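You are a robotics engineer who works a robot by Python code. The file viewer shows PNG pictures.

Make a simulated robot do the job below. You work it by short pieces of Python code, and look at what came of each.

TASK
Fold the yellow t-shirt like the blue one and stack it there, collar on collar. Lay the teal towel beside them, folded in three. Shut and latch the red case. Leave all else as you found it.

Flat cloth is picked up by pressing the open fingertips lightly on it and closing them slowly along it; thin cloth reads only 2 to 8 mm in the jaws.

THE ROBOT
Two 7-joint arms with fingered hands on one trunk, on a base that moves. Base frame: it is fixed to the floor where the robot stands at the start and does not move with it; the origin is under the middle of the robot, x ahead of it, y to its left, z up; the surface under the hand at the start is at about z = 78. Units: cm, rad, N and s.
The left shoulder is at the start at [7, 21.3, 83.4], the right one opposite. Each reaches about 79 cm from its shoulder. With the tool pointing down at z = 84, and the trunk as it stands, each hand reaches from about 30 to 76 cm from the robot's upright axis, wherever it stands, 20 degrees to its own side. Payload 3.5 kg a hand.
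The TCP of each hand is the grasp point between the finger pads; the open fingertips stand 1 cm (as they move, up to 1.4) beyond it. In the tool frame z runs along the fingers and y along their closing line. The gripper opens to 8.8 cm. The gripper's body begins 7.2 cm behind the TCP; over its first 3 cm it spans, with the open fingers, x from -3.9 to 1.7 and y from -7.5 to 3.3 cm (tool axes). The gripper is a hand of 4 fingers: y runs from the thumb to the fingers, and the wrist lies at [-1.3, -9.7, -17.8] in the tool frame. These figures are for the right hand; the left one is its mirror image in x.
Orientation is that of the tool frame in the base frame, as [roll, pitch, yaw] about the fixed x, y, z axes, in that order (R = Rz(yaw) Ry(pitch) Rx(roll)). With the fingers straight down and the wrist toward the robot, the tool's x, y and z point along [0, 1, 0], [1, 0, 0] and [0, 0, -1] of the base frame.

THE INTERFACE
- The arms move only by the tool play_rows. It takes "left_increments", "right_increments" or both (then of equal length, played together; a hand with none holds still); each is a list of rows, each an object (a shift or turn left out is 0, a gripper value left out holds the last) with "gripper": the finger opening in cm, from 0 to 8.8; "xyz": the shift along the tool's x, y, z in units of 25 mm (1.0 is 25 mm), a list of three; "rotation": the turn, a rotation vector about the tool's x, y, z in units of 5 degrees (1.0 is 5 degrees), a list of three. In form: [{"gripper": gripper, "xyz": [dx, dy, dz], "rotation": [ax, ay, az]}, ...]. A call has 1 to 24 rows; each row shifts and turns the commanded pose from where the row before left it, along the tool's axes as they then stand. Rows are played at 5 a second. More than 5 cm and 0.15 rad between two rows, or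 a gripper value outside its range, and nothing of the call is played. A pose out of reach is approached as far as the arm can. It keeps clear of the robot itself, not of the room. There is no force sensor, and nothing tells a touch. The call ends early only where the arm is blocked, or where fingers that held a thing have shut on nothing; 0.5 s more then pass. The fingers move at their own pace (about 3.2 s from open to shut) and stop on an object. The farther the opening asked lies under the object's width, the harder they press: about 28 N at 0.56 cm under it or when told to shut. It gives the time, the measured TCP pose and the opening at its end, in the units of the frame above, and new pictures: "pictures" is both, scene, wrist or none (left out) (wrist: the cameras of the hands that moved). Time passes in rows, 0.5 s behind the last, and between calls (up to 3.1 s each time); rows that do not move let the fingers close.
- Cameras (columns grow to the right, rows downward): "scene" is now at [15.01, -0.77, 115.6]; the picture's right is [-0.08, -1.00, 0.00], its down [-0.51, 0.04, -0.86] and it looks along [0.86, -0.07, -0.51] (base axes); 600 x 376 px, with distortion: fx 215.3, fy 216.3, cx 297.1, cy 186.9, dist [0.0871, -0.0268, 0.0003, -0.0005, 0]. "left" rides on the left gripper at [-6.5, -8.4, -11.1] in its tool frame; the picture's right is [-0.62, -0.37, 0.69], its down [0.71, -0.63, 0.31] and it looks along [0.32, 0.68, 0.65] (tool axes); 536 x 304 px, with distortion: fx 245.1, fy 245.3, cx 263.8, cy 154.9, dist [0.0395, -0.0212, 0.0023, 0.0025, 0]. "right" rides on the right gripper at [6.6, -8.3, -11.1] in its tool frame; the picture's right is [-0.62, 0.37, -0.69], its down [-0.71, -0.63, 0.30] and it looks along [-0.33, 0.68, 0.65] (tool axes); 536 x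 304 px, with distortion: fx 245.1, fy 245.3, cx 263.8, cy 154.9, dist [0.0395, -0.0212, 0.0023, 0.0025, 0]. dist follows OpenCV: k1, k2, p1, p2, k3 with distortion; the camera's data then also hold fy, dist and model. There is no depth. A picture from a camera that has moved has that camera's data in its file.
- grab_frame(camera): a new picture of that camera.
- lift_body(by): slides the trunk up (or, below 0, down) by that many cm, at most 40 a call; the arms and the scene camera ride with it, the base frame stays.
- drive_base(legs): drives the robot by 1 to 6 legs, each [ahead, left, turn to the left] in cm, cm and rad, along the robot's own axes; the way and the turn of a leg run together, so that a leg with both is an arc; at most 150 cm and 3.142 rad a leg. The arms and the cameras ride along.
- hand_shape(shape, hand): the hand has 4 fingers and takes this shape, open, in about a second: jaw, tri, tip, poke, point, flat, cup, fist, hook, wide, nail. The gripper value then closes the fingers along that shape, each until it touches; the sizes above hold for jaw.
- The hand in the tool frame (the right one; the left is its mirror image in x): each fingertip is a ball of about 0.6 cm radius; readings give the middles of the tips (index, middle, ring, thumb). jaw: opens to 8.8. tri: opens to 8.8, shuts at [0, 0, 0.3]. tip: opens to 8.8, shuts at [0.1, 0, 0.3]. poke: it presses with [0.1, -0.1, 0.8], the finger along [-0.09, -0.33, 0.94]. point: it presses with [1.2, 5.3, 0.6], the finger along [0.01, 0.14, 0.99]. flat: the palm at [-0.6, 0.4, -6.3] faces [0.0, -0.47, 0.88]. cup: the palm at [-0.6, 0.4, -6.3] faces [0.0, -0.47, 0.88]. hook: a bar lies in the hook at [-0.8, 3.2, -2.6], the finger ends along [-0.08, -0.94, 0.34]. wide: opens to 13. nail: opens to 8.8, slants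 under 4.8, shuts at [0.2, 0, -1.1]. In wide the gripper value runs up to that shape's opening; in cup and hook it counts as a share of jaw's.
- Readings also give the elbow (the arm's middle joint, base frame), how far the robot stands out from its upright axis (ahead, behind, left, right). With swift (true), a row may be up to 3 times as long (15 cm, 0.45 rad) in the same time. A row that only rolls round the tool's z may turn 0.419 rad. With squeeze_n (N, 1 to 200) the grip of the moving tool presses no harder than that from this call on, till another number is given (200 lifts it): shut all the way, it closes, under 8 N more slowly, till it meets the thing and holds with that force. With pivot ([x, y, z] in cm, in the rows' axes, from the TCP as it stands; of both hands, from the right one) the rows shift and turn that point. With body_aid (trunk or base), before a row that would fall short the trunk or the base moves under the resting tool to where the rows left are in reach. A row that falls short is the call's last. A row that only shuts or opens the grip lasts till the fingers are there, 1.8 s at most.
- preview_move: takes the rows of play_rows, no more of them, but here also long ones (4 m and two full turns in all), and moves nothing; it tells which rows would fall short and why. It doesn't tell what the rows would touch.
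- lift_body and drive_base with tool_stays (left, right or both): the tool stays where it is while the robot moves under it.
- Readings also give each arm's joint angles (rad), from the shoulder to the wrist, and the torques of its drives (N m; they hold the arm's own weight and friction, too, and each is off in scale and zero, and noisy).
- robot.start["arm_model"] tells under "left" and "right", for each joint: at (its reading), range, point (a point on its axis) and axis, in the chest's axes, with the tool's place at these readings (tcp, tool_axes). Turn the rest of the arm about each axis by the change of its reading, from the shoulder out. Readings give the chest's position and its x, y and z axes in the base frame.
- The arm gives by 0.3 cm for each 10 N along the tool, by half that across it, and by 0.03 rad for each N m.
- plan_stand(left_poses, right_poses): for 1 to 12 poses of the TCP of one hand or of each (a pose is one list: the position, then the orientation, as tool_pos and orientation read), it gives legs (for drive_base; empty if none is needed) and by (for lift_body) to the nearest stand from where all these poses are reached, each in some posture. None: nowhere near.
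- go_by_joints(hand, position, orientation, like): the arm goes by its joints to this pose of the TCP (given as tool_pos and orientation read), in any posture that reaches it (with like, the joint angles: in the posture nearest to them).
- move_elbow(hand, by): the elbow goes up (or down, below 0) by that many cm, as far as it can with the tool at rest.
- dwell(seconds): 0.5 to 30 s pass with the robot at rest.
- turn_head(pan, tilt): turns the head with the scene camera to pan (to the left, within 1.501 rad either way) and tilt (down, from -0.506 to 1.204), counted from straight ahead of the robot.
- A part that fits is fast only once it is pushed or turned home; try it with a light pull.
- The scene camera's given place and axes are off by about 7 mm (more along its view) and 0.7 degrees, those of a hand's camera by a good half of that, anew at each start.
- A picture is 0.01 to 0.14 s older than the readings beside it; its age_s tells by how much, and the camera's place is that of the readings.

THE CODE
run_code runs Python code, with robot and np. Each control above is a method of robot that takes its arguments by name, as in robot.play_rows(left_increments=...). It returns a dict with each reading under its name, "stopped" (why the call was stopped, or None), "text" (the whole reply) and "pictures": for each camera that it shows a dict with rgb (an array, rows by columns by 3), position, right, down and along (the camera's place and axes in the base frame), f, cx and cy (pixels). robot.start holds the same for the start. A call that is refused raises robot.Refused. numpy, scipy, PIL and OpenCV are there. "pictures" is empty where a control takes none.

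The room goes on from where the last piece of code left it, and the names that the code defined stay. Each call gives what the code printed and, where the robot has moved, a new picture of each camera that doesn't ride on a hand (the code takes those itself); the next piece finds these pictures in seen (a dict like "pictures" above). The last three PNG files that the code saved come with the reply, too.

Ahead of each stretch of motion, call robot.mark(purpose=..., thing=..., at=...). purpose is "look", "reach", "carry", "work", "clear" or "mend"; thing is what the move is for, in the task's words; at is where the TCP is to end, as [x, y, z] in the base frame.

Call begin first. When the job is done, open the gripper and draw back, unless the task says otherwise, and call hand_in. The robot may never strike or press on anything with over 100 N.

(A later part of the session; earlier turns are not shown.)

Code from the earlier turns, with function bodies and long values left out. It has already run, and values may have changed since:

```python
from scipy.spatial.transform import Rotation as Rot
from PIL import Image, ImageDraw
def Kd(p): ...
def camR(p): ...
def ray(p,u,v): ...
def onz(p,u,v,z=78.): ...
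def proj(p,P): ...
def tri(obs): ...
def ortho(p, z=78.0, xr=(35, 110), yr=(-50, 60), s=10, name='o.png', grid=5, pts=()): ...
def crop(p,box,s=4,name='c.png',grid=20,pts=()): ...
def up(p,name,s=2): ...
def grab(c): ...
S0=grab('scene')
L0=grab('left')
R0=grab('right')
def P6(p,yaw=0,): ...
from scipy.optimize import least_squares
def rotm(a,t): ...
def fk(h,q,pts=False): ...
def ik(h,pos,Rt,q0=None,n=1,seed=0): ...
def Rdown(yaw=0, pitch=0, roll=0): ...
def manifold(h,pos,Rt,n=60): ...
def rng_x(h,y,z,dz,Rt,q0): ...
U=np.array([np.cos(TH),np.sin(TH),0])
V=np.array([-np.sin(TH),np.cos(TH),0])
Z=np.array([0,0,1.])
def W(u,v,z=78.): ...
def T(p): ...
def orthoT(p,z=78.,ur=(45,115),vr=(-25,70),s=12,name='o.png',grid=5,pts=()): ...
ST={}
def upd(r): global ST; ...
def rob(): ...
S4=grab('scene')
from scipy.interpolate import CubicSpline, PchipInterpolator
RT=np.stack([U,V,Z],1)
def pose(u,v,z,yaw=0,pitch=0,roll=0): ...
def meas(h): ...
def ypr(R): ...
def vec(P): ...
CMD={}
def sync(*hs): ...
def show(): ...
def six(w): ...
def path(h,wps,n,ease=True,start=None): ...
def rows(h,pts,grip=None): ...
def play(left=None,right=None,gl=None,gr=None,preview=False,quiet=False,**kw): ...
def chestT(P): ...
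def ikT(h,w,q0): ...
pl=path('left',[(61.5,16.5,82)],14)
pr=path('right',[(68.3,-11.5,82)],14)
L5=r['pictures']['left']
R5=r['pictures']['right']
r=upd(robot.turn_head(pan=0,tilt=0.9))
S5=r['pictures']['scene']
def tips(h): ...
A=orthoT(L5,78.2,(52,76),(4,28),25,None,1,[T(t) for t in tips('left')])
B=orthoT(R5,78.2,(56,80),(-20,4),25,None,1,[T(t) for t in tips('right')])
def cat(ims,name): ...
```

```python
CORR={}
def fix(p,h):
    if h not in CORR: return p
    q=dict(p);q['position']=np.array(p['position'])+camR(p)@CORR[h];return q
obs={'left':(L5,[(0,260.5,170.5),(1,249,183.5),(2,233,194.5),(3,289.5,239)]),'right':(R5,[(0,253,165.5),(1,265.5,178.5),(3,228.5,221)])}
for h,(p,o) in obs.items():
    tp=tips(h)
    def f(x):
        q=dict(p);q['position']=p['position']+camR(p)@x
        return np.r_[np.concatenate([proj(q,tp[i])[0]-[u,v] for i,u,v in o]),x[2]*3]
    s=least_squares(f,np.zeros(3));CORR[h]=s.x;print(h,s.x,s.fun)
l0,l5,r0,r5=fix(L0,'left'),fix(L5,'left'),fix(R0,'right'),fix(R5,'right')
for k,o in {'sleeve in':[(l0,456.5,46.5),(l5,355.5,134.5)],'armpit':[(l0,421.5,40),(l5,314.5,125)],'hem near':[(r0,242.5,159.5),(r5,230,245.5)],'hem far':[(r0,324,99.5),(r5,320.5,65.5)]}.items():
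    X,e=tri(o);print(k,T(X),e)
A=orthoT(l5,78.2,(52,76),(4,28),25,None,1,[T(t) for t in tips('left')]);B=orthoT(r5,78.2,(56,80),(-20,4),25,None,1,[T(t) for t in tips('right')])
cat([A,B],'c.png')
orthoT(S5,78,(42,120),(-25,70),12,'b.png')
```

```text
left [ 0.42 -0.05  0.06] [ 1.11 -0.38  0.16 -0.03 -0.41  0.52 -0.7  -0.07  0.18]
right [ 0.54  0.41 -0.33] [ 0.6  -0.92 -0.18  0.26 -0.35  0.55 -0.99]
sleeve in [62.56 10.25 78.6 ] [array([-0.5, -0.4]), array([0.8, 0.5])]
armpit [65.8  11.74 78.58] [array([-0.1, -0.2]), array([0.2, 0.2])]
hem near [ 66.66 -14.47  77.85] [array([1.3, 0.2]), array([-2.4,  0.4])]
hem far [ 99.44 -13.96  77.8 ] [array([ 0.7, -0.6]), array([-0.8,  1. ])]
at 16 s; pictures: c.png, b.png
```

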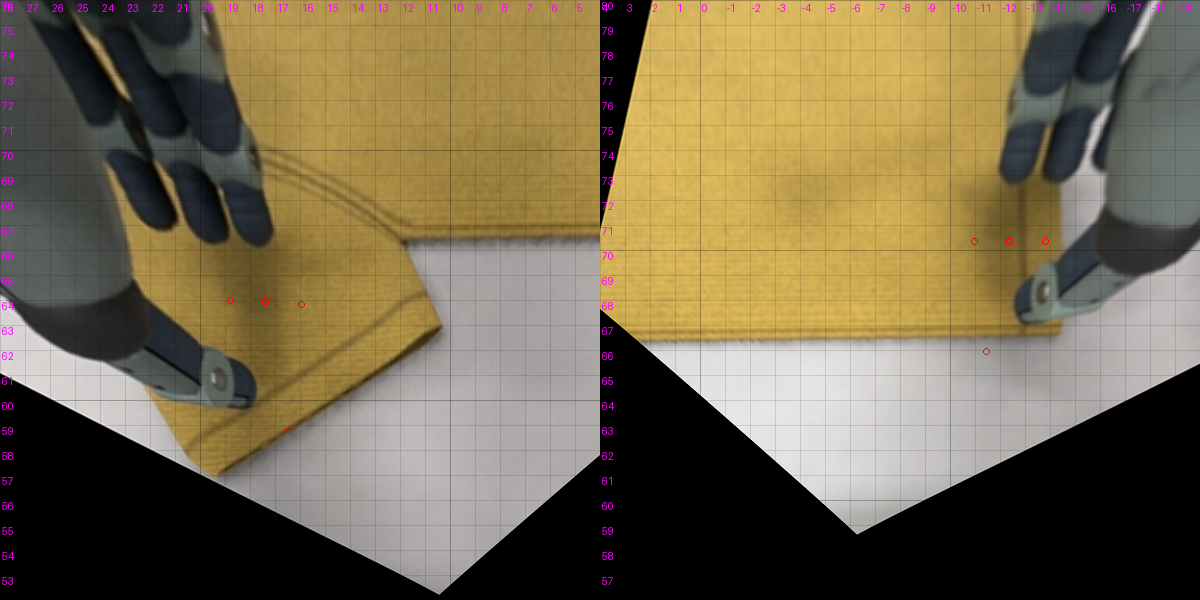

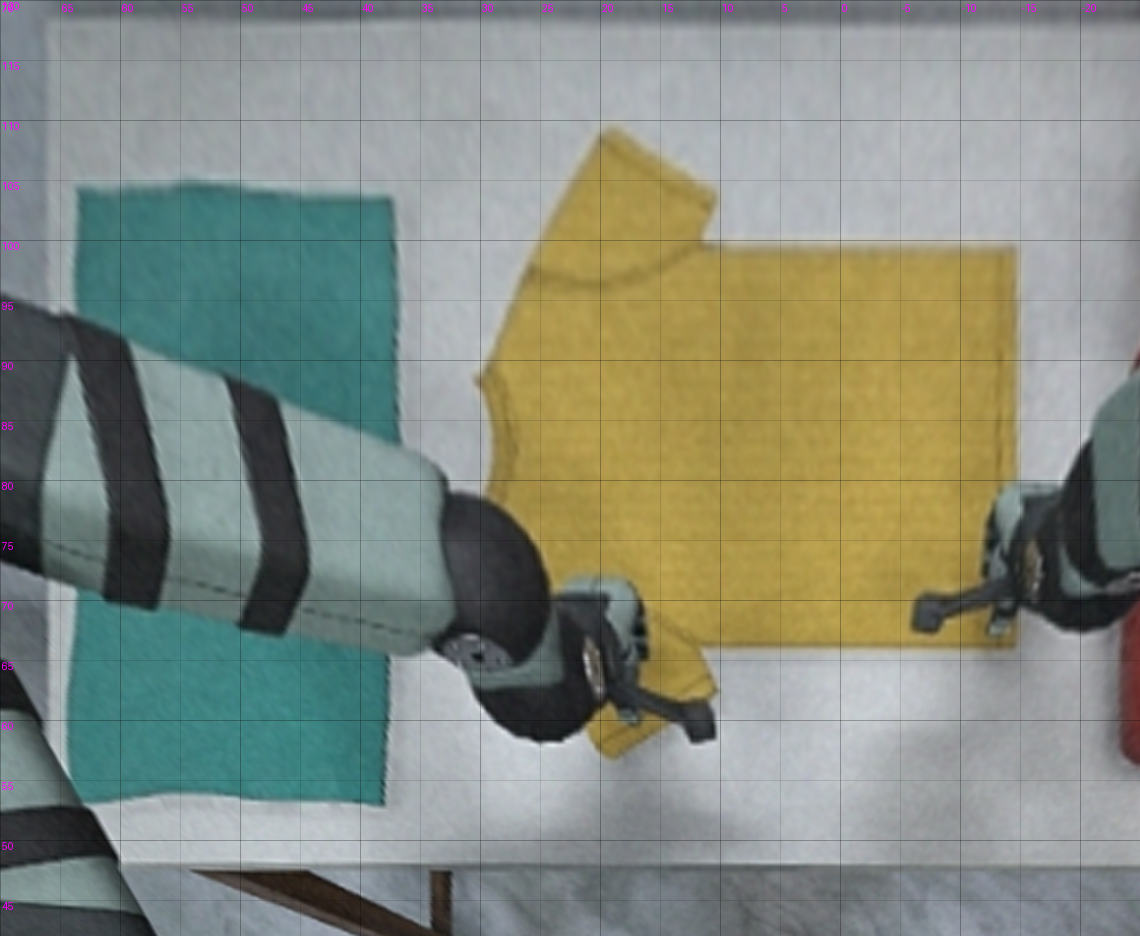

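```python
def jac(h):
    q=np.array(ST[h+'_joint angles']);p0,R0=fk(h,q);J=np.zeros((6,7))
    for i in range(7):
        q2=q.copy();q2[i]+=1e-4;p,R=fk(h,q2);J[:3,i]=(p-p0)/1e-4/100;J[3:,i]=Rot.from_matrix(R@R0.T).as_rotvec()/1e-4
    return J
def force(h,t0):
    dt=np.array(ST[h+'_joint torques'])-t0
    return -np.linalg.lstsq(jac(h)[:3].T,dt,rcond=None)[0]
def tq(h): return np.array(ST[h+'_joint torques'])
play(path('left',[(61.9,16.7,79.7,0,1.5)],4),path('right',[(68.8,-11.4,79.7,0,0.5)],4))
t0={h:tq(h) for h in('left','right')}
for z in (79.35,79.0):
    play([(61.9,16.7,z,0,1.5)],[(68.8,-11.4,z,0,0.5)],quiet=True)
    for h in t0: print(z,h,vec(meas(h)),force(h,t0[h]),tq(h),ST[h+'_fingertips'])
def hands(name='h.png',s=2):
    global LL,RR
    LL=fix(grab('left'),'left');RR=fix(grab('right'),'right')
    up(LL,'l.png',s);up(RR,'r.png',s)
hands()
```

```text
left meas [61.84 16.67 79.78  0.13  1.29 -0.23] cmd [61.9 16.7 79.7 -0.   1.5  0. ] grip 3.85 
    q [1.918, 0.41, 0.67, 2.044, 0.684, 0.686, -0.119] tq [12.03, 0.18, 3.35, -0.19, -0.21, 0.59, -0.12]
right meas [ 68.72 -11.41  79.77  -0.22   0.32  -0.11] cmd [ 68.8 -11.4  79.7  -0.    0.5   0. ] grip 3.12 
    q [2.073, -0.178, 0.084, 1.772, 0.119, 0.347, 0.204] tq [16.98, 0.5, 0.43, -2.22, 0.16, 0.27, 0.08]
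t 17.6 robot [13.46  2.26 -0.01] chest z 113.43 stopped None
79.35 left [61.8  16.67 79.47  0.13  1.29 -0.23] [-1.23  1.29  2.41] [11.62 -0.64  3.31 -0.39 -0.27  0.36 -0.11] [[-0.52, 2.42, 0.31], [0.92, 2.55, 0.4], [2.31, 2.58, -0.05], [-0.04, -2.61, 0.21]]
79.35 right [ 68.7  -11.33  79.5   -0.22   0.38  -0.11] [ 0.21 -0.49  1.05] [16.42 -0.08  0.57 -1.91  0.1   0.27  0.06] [[0.47, 2.19, 0.27], [-0.93, 2.19, 0.35], [-2.37, 2.2, 0.03], [-0.01, -2.23, 0.27]]
79.0 left [61.82 16.67 79.46  0.13  1.29 -0.29] [-1.53  1.35  8.3 ] [ 9.41 -1.05  1.86  0.03 -0.14 -0.12 -0.12] [[-0.49, 2.55, 0.25], [0.92, 2.55, 0.4], [2.31, 2.58, -0.05], [0.0, -2.59, 0.32]]
79.0 right [ 68.71 -11.37  79.41  -0.22   0.61  -0.11] [-2.52  0.13  9.23] [13.37  0.45  0.32 -1.32  0.14 -0.15  0.01] [[0.47, 2.19, 0.27], [-0.93, 2.19, 0.35], [-2.37, 2.2, 0.03], [-0.01, -2.23, 0.27]]
at 19 s; pictures: scene, l.png, r.png
```

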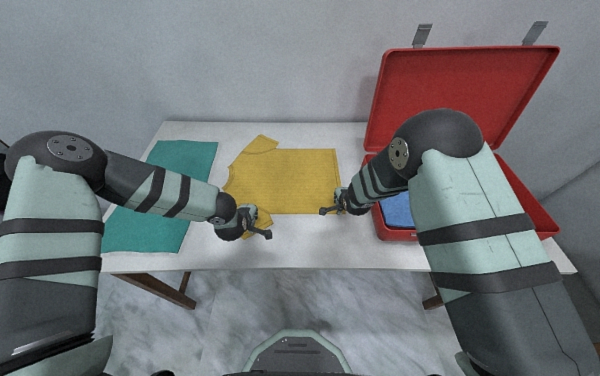

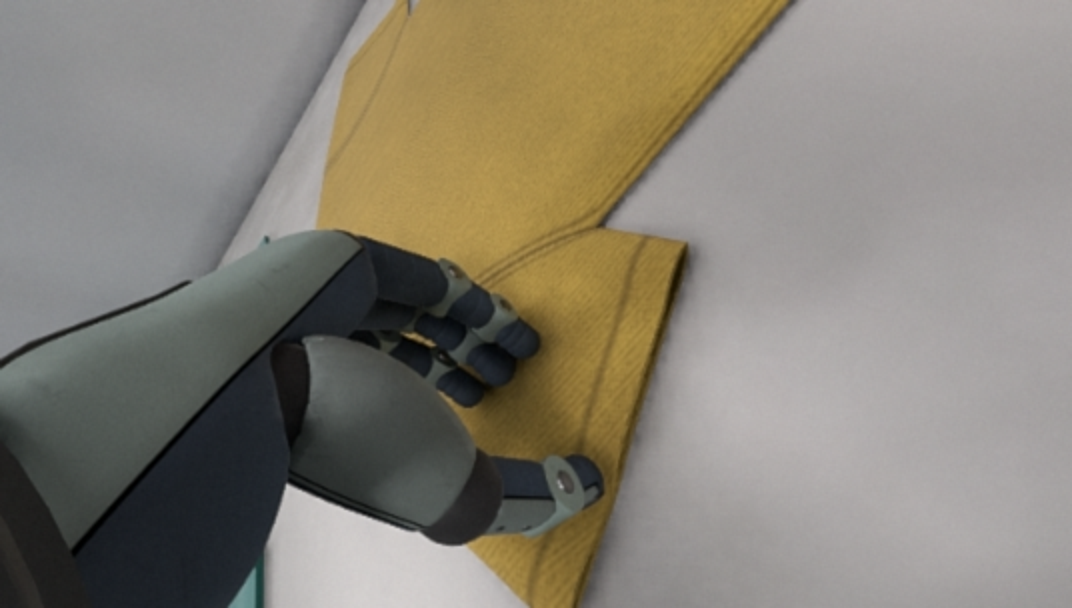

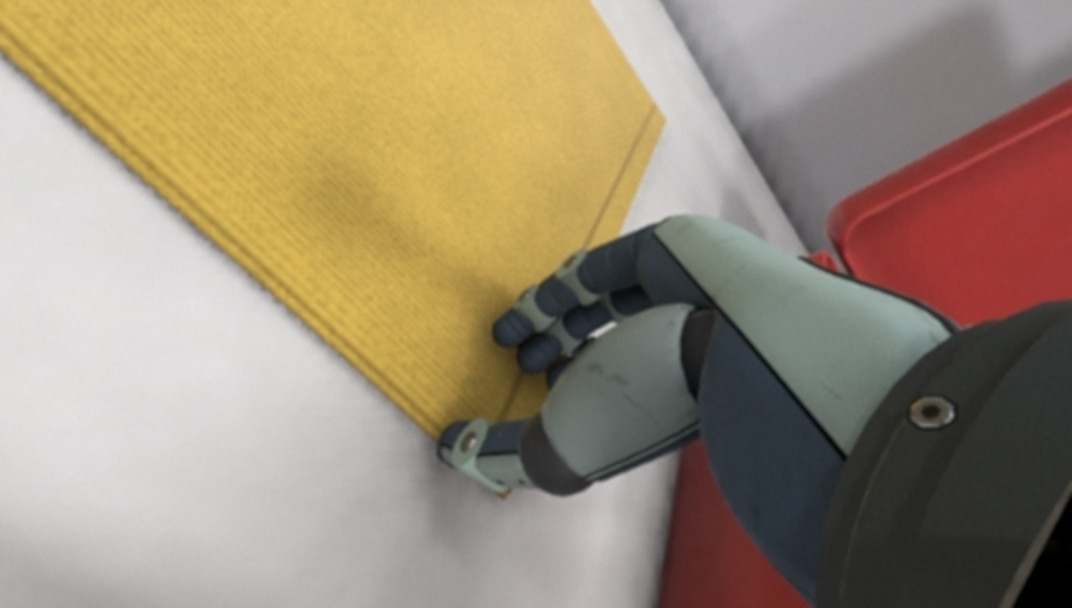

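```python
def hold(h,n): return [vec(CMD[h])]*n
gl=[3.4,3.0,2.6,2.2,1.8,1.4,0,0,0];gr=[3.2,2.8,2.5,2.2,1.8,1.4,0,0,0]
r=play(hold('left',9),hold('right',9),gl,gr)
for h in t0: print(force(h,t0[h]),ST[h+'_fingertips'])
hands()
```

```text
left meas [61.81 16.64 79.34  0.07  1.81 -0.  ] cmd [61.9 16.7 79.  -0.   1.5  0. ] grip 0.57 
    q [1.901, 0.4, 0.665, 2.032, 0.675, 0.705, -0.122] tq [10.19, -0.32, 2.08, 0.26, -0.12, -0.21, -0.14]
right meas [ 68.7  -11.41  79.38  -0.1    0.72  -0.11] cmd [ 68.8 -11.4  79.   -0.    0.5   0. ] grip 0.6 
    q [2.056, -0.178, 0.082, 1.759, 0.12, 0.36, 0.202] tq [13.87, 0.23, 0.38, -1.51, 0.01, -0.12, 0.02]
t 22.9 robot [13.46  2.26 -0.01] chest z 113.46 stopped None
[0.22 0.1  4.77] [[-0.58, 0.93, 0.35], [0.86, 0.63, 0.18], [2.31, 0.29, 0.02], [-0.1, -0.09, -0.15]]
[-2.25 -0.19  8.05] [[0.31, 0.92, 0.31], [-0.95, 0.81, 0.35], [-2.25, 0.51, -0.05], [0.09, -0.42, 0.02]]
at 23 s; pictures: scene, l.png, r.png
```

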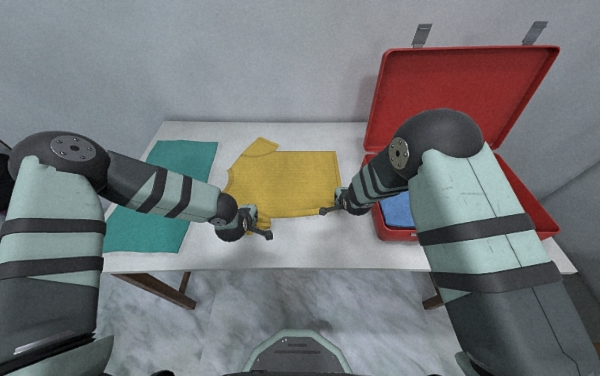

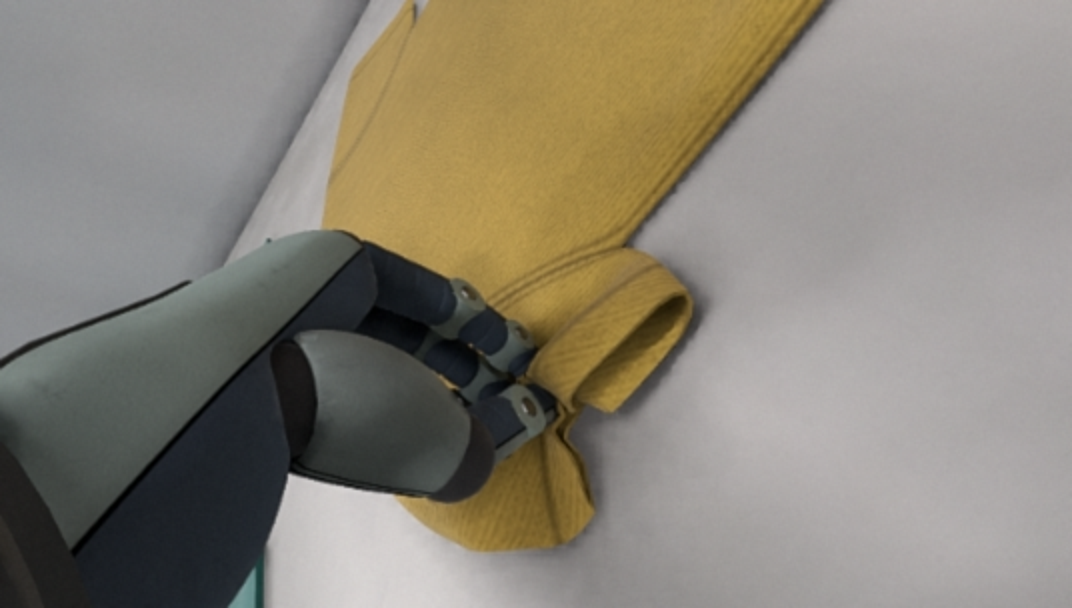

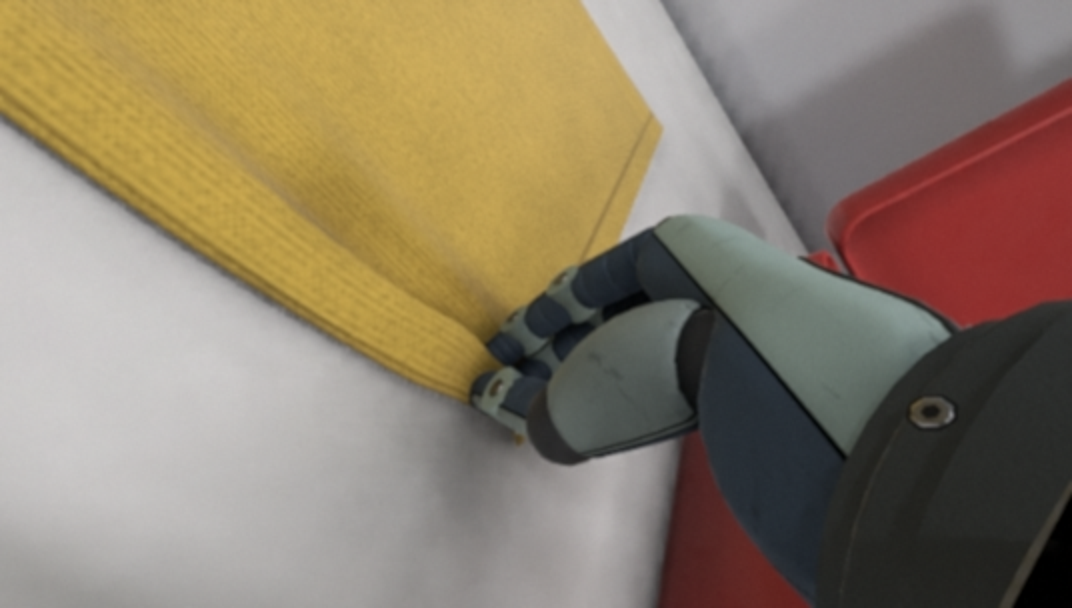

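```python
robot.mark(purpose='work',thing='yellow t-shirt: fold the near side in',at=list(W(55,16.7,81.5)))
pl=path('left',[(61.4,16.7,80.4,0,0),(55,16.7,81.3,0,0)],9);pr=path('right',[(68.3,-11.4,80.2,0,0),(61.9,-11.4,80.8,0,0)],9)
play(pl,pr,preview=True)
r=play(pl,pr)
hands();S=grab('scene');orthoT(S,78.3,(42,112),(-25,45),14,'a.png')
```

```text
every row is in reach
left fingertips at the last pose, as now bent (base frame): [[58.1, 0.0, 81.0], [58.2, 1.5, 81.1], [58.4, 2.9, 81.3], [57.2, 0.8, 81.4]]
right fingertips at the last pose, as now bent (base frame): [[57.2, -27.9, 80.6], [56.7, -29.2, 80.6], [56.0, -30.4, 80.9], [55.8, -27.8, 80.9]]
left meas [54.92 16.74 81.35  0.01  0.15 -0.11] cmd [55.  16.7 81.3  0.  -0.   0. ] grip 0.13 
    q [1.972, 0.374, 0.688, 2.311, 0.892, 0.796, 0.187] tq [10.87, -0.75, 2.87, 0.18, 0.17, 0.46, -0.07]
right meas [ 61.8  -11.35  80.92  -0.22  -0.09  -0.11] cmd [ 61.9 -11.4  80.8   0.   -0.    0. ] grip 0.44 
    q [2.175, -0.148, 0.183, 2.063, 0.223, 0.524, 0.253] tq [14.37, 0.28, 0.56, -1.49, 0.22, 0.24, 0.06]
t 25.1 robot [13.46  2.26 -0.01] chest z 113.39 stopped None
at 26 s; pictures: scene, l.png, r.png, a.png
```

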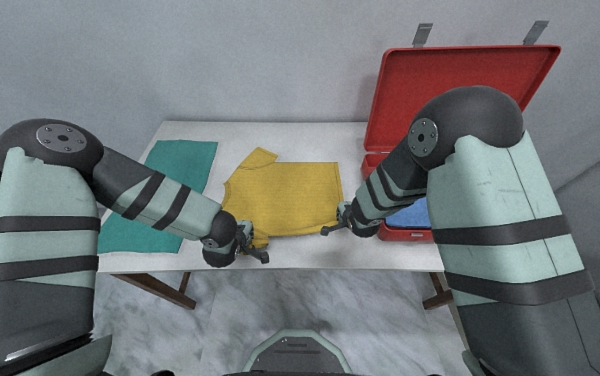

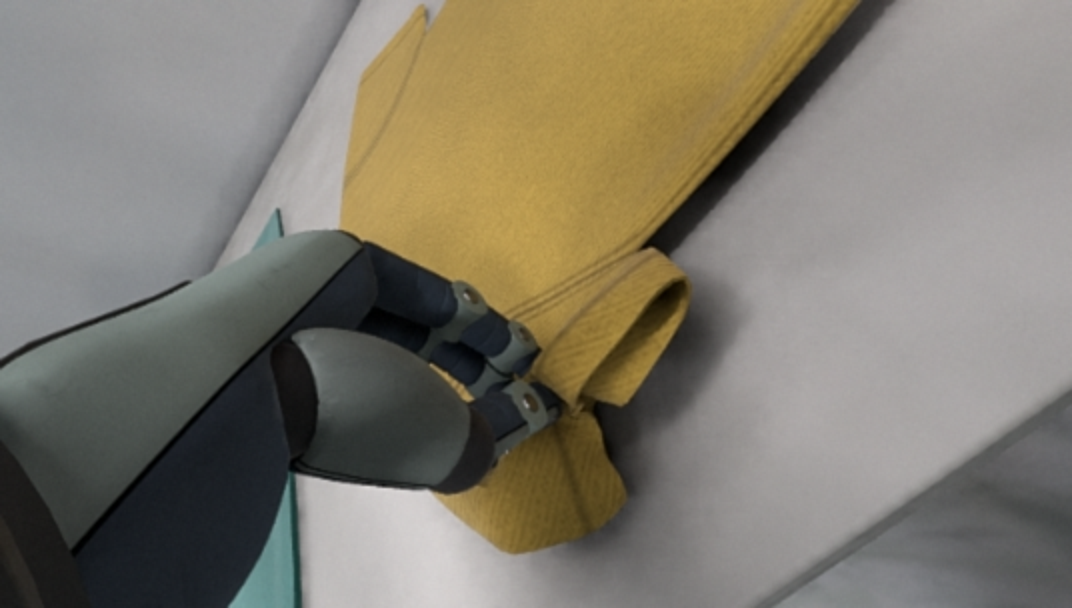

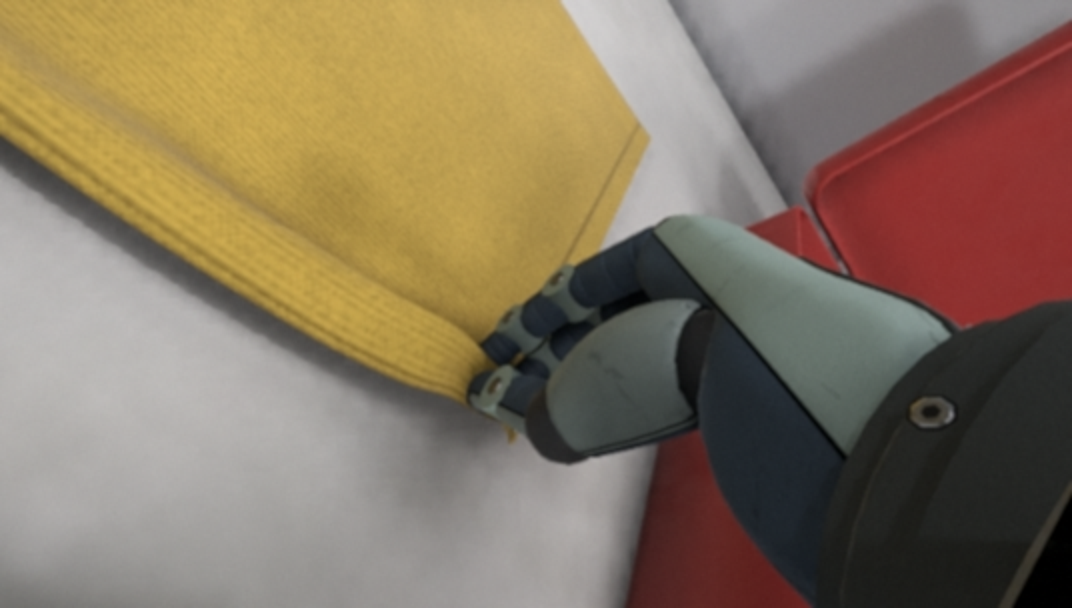

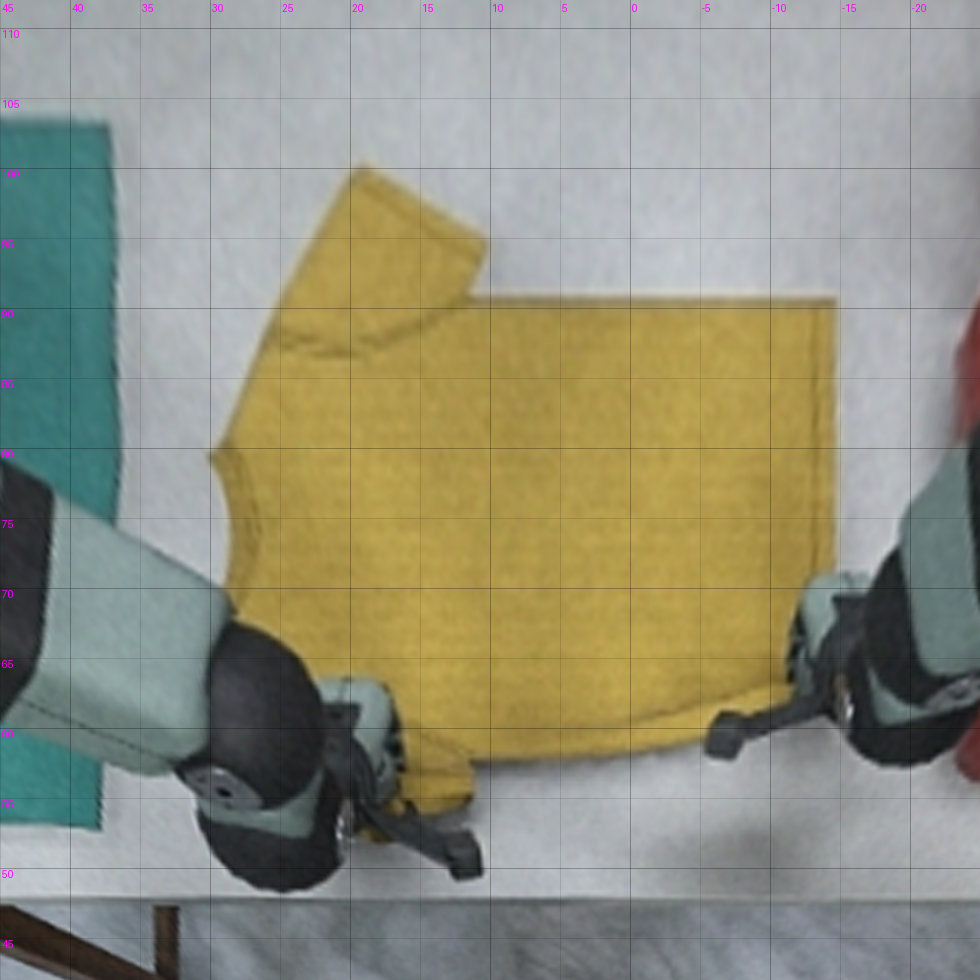

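```python
pl=path('left',[(58,16.7,85.3,0,-4),(65,16.7,88.2,0,-13),(71.5,16.7,85.8,0,-22),(74.3,16.7,82,0,-28)],16)
pr=path('right',[(62.7,-11.4,82.0,0,-4),(65,-11.4,82.9,0,-13),(67.5,-11.4,82.5,0,-22),(68.8,-11.4,81.3,0,-28)],16)
play(pl,pr,preview=True)
```

```text
every row is in reach
left fingertips at the last pose, as now bent (base frame): [[76.4, -5.3, 81.2], [76.5, -3.8, 81.5], [76.6, -2.3, 82.0], [75.9, -4.6, 82.1]]
right fingertips at the last pose, as now bent (base frame): [[63.6, -29.6, 80.7], [63.1, -31.0, 80.7], [62.4, -32.2, 81.2], [62.5, -29.8, 81.6]]
at 26 s; pictures: scene
```

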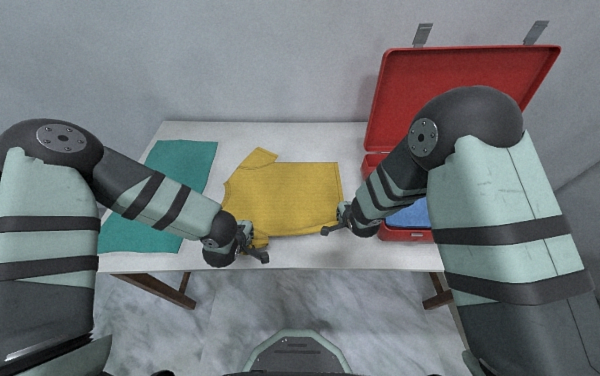

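```python
robot.mark(purpose='work',thing='yellow t-shirt: fold the near side in',at=list(W(74.3,16.7,82)))
r=play(pl,pr)
hands();S=grab('scene');orthoT(S,78.5,(50,105),(-25,40),16,'a.png')
```

```text
left meas [ 74.23  16.75  81.99   0.01 -27.94   0.  ] cmd [ 74.3  16.7  82.   -0.  -28.   -0. ] grip 0.13 
    q [1.756, 0.065, 0.628, 0.855, 0.78, -0.579, -0.541] tq [17.29, 0.7, 2.0, -3.3, -0.12, 0.22, -0.08]
right meas [ 68.69 -11.38  81.36  -0.02 -27.99   0.06] cmd [ 68.8 -11.4  81.3  -0.  -28.   -0. ] grip 0.1 
    q [2.014, -0.082, 0.136, 1.363, 0.12, -0.487, 0.059] tq [19.39, 0.38, 0.9, -3.04, -0.01, 0.09, 0.04]
t 29.8 robot [13.46  2.26 -0.01] chest z 113.38 stopped None
at 30 s; pictures: scene, l.png, r.png, a.png
```

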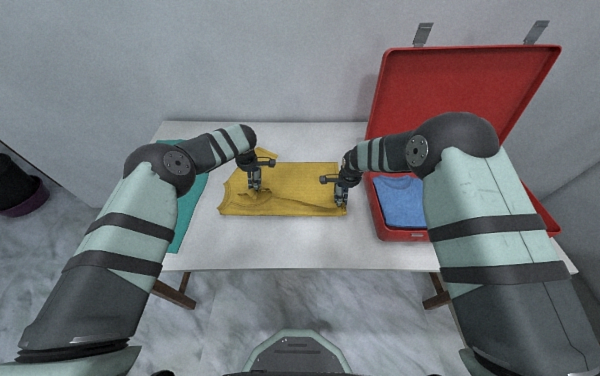

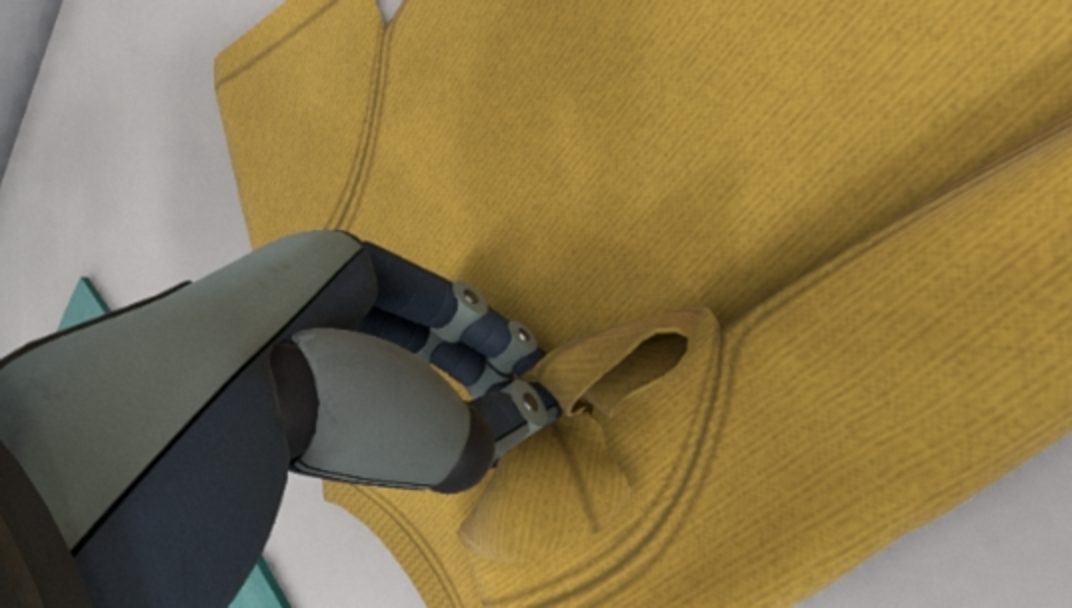

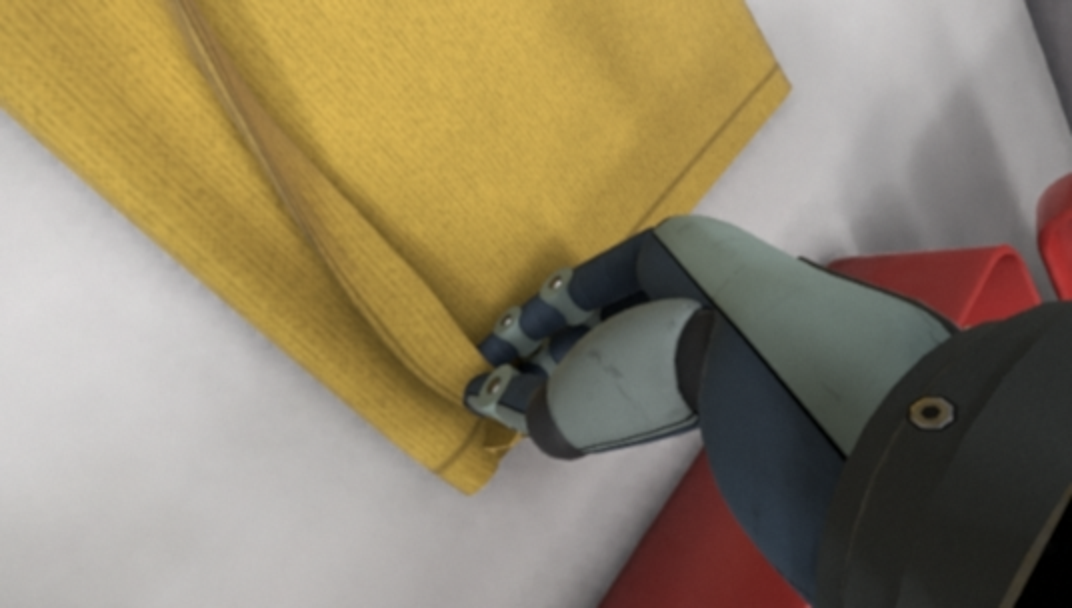

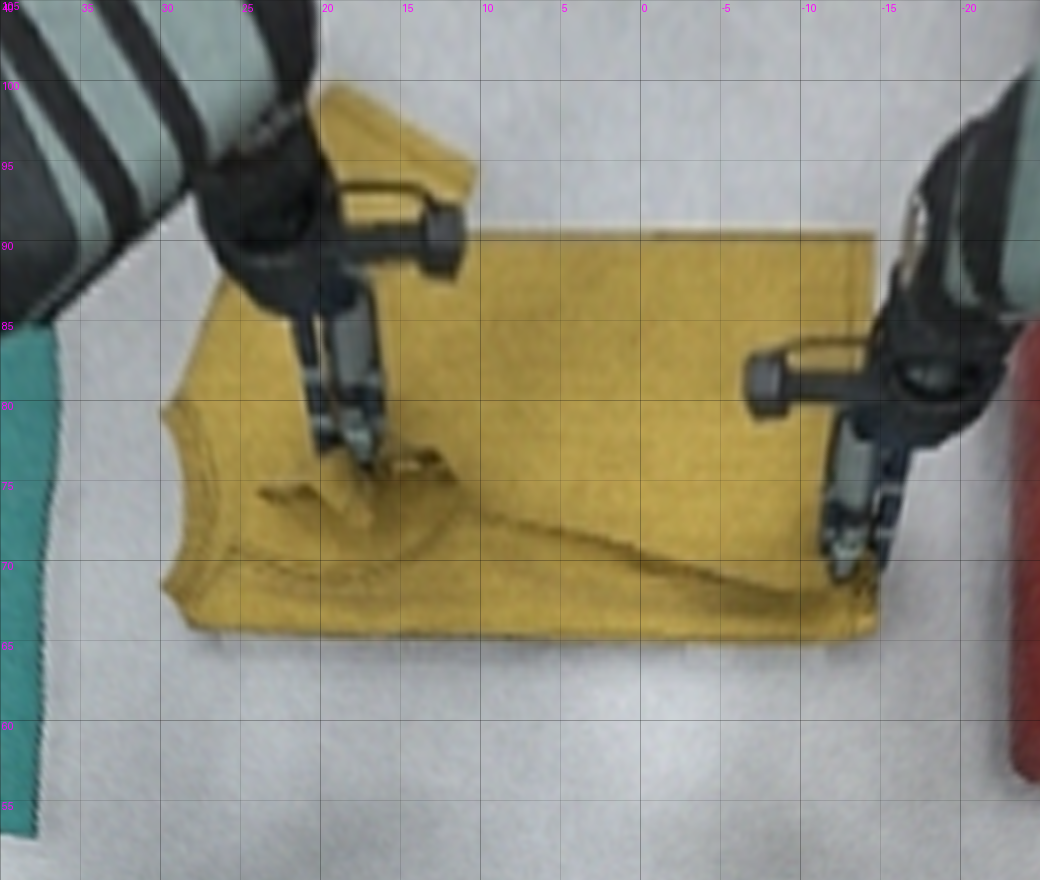

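```python
robot.mark(purpose='clear',thing='yellow t-shirt: near side',at=list(W(84,16.7,84)))
pl=[(74.4,16.7,81.8,0,-28),(74.5,16.7,81.7,0,-28),(74.7,16.7,81.6,0,-27),(75,16.7,81.6,0,-26),(75.4,16.7,81.6,0,-25),(75.8,16.7,81.6,0,-23),(76.4,16.7,81.5,0,-21)]
pr=[(69.2,-11.4,81.2,0,-28),(69.5,-11.4,81.1,0,-28),(69.7,-11.4,81.1,0,-27),(70,-11.4,81.1,0,-26),(70.3,-11.4,81.1,0,-25),(70.7,-11.4,81.1,0,-23),(71.2,-11.4,81.1,0,-21)]
pl+=path('left',[(81.5,16.7,81.3,0,-8),(84,16.7,84,0,0)],9,False,pl[-1]);pr+=path('right',[(76,-11.4,81,0,-8),(79,-11.4,84,0,0)],9,False,pr[-1])
g=[0,0]+[3.4]*14
r=play(pl,pr,g,g)
hands();S=grab('scene');orthoT(S,78.5,(50,105),(-25,40),16,'a.png')
```

```text
left meas [83.89 16.71 84.06  0.01 -0.21 -0.23] cmd [84.  16.7 84.   0.  -0.   0. ] grip 3.43 
    q [1.756, 0.124, 0.66, 0.909, 0.531, -0.106, -0.489] tq [17.1, 0.35, 2.31, -3.67, -0.44, 0.43, -0.07]
right meas [ 78.84 -11.33  84.05   0.01  -0.09   0.  ] cmd [ 79.  -11.4  84.    0.   -0.    0. ] grip 3.56 
    q [2.005, -0.103, 0.113, 1.325, 0.131, -0.031, 0.072] tq [20.37, -0.43, 0.86, -3.44, 0.11, 0.4, 0.09]
t 34.4 robot [13.46  2.26 -0.01] chest z 113.38 stopped None
at 34 s; pictures: scene, l.png, r.png, a.png
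```

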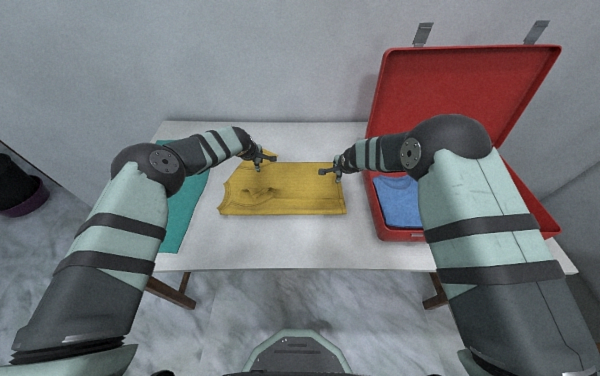

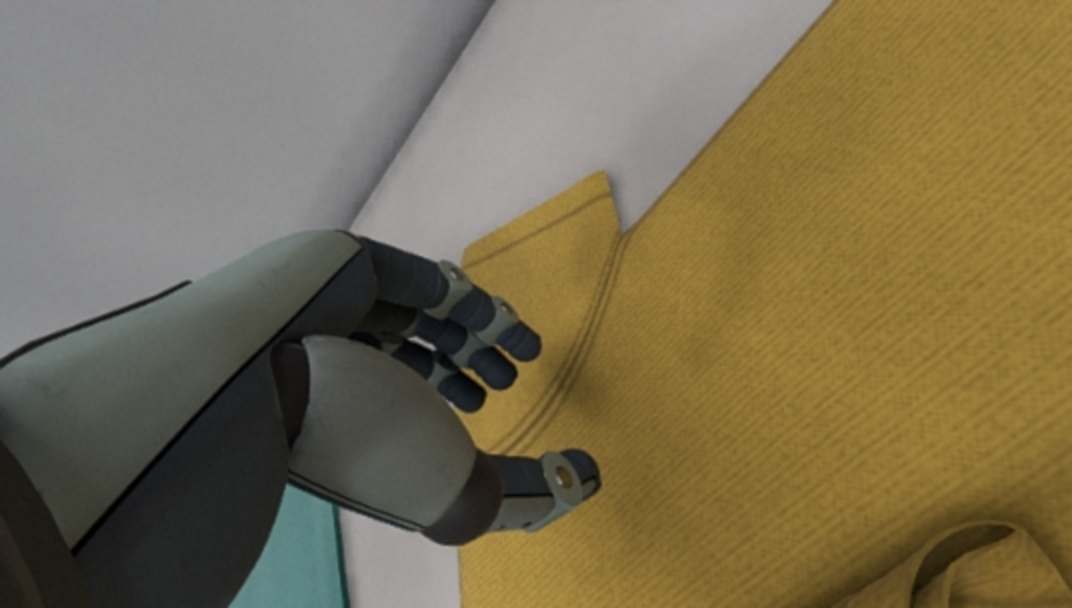

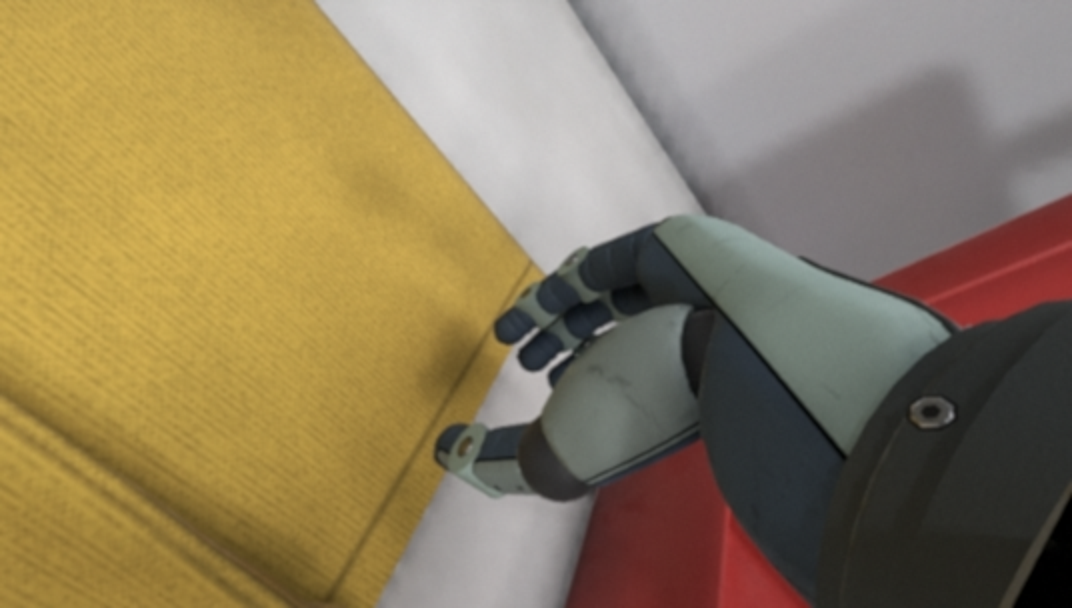

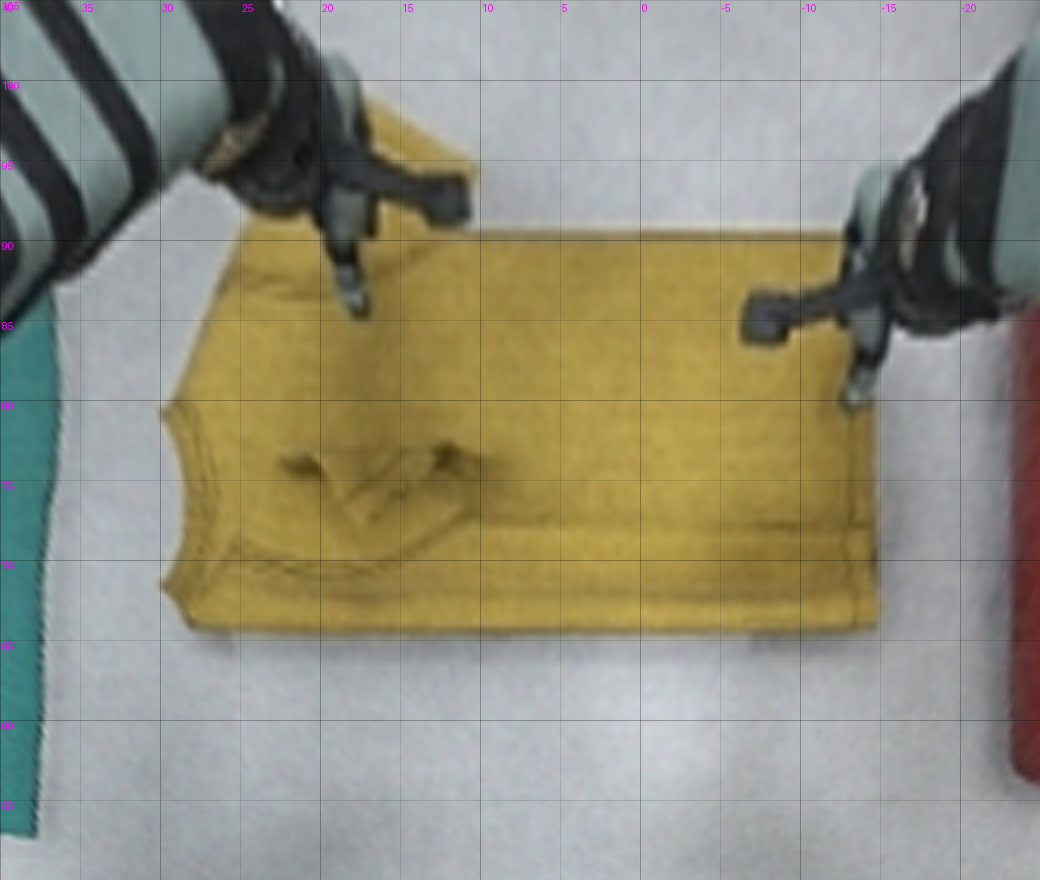

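```python
crop(S,(210,160,310,225),10,'a.png',10)
crop(LL,(380,220,536,304),6,'b.png',20)
```

```text
at 34 s; pictures: a.png, b.png
```

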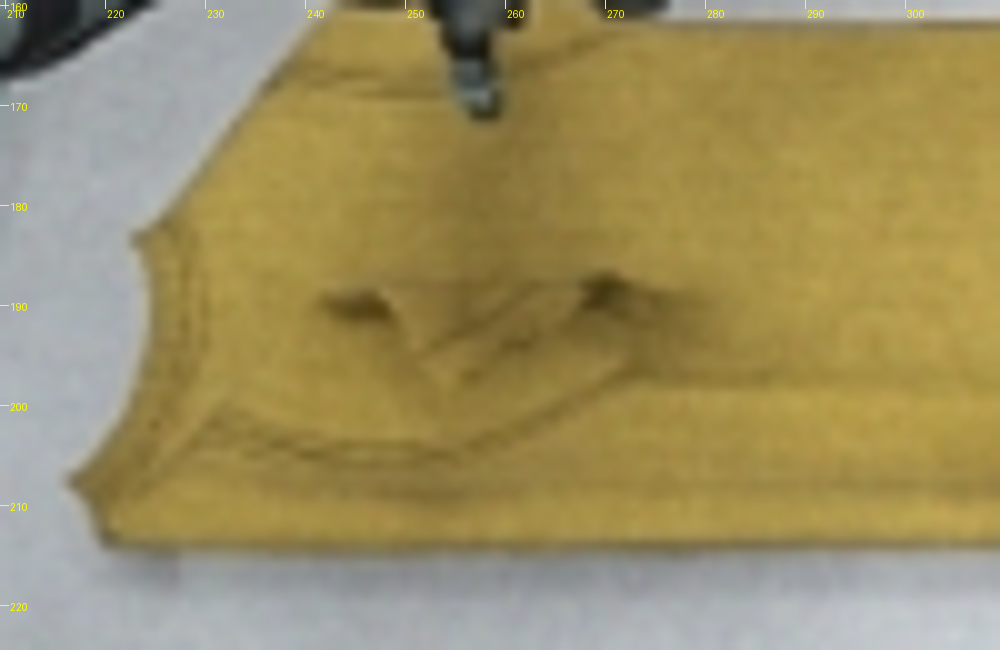

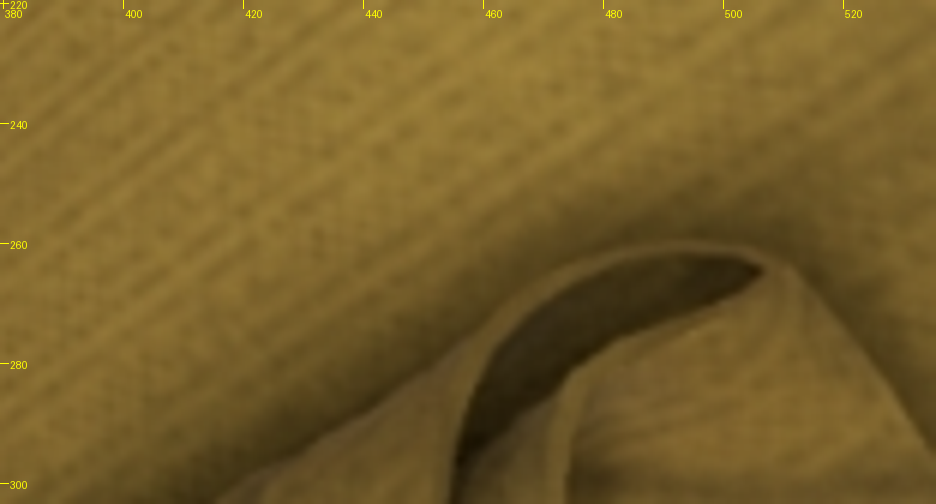

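```python
robot.mark(purpose='mend',thing='yellow t-shirt: smooth the curled near sleeve',at=list(W(81,16.6,81)))
pl=path('left',[(73,16.6,84.5,0,-12),(68.3,16.6,82.6,0,-20),(68.2,16.6,80.9,0,-20)],9)
pl+=path('left',[(76,16.6,80.8,0,-20),(80.5,16.6,80.6,0,-16),(83.5,17.5,83,0,-3)],14,True,pl[-1])
play(pl,None,preview=True)
r=play(pl,None)
hands();S=grab('scene');crop(S,(210,160,310,225),10,'a.png',10)
```

```text
every row is in reach
left fingertips at the last pose, as now bent (base frame): [[87.0, -7.4, 82.6], [87.4, -6.1, 82.6], [87.8, -4.7, 82.9], [82.6, -5.6, 83.0]]
left meas [83.41 17.52 83.07 -0.1  -3.01 -0.  ] cmd [83.5 17.5 83.   0.  -3.  -0. ] grip 3.43 
    q [1.714, 0.127, 0.695, 0.845, 0.569, -0.155, -0.55] tq [16.75, -0.41, 2.11, -4.01, -0.54, 0.45, -0.1]
right meas [ 78.85 -11.31  84.07   0.01  -0.09   0.  ] cmd [ 79.  -11.4  84.    0.   -0.    0. ] grip 3.56 
    q [2.0, -0.105, 0.113, 1.321, 0.131, -0.03, 0.072] tq [19.23, -0.35, 0.58, -3.69, 0.06, 0.36, 0.02]
t 39.4 robot [13.46  2.26 -0.01] chest z 113.54 stopped None
at 39 s; pictures: scene, l.png, r.png, a.png
```

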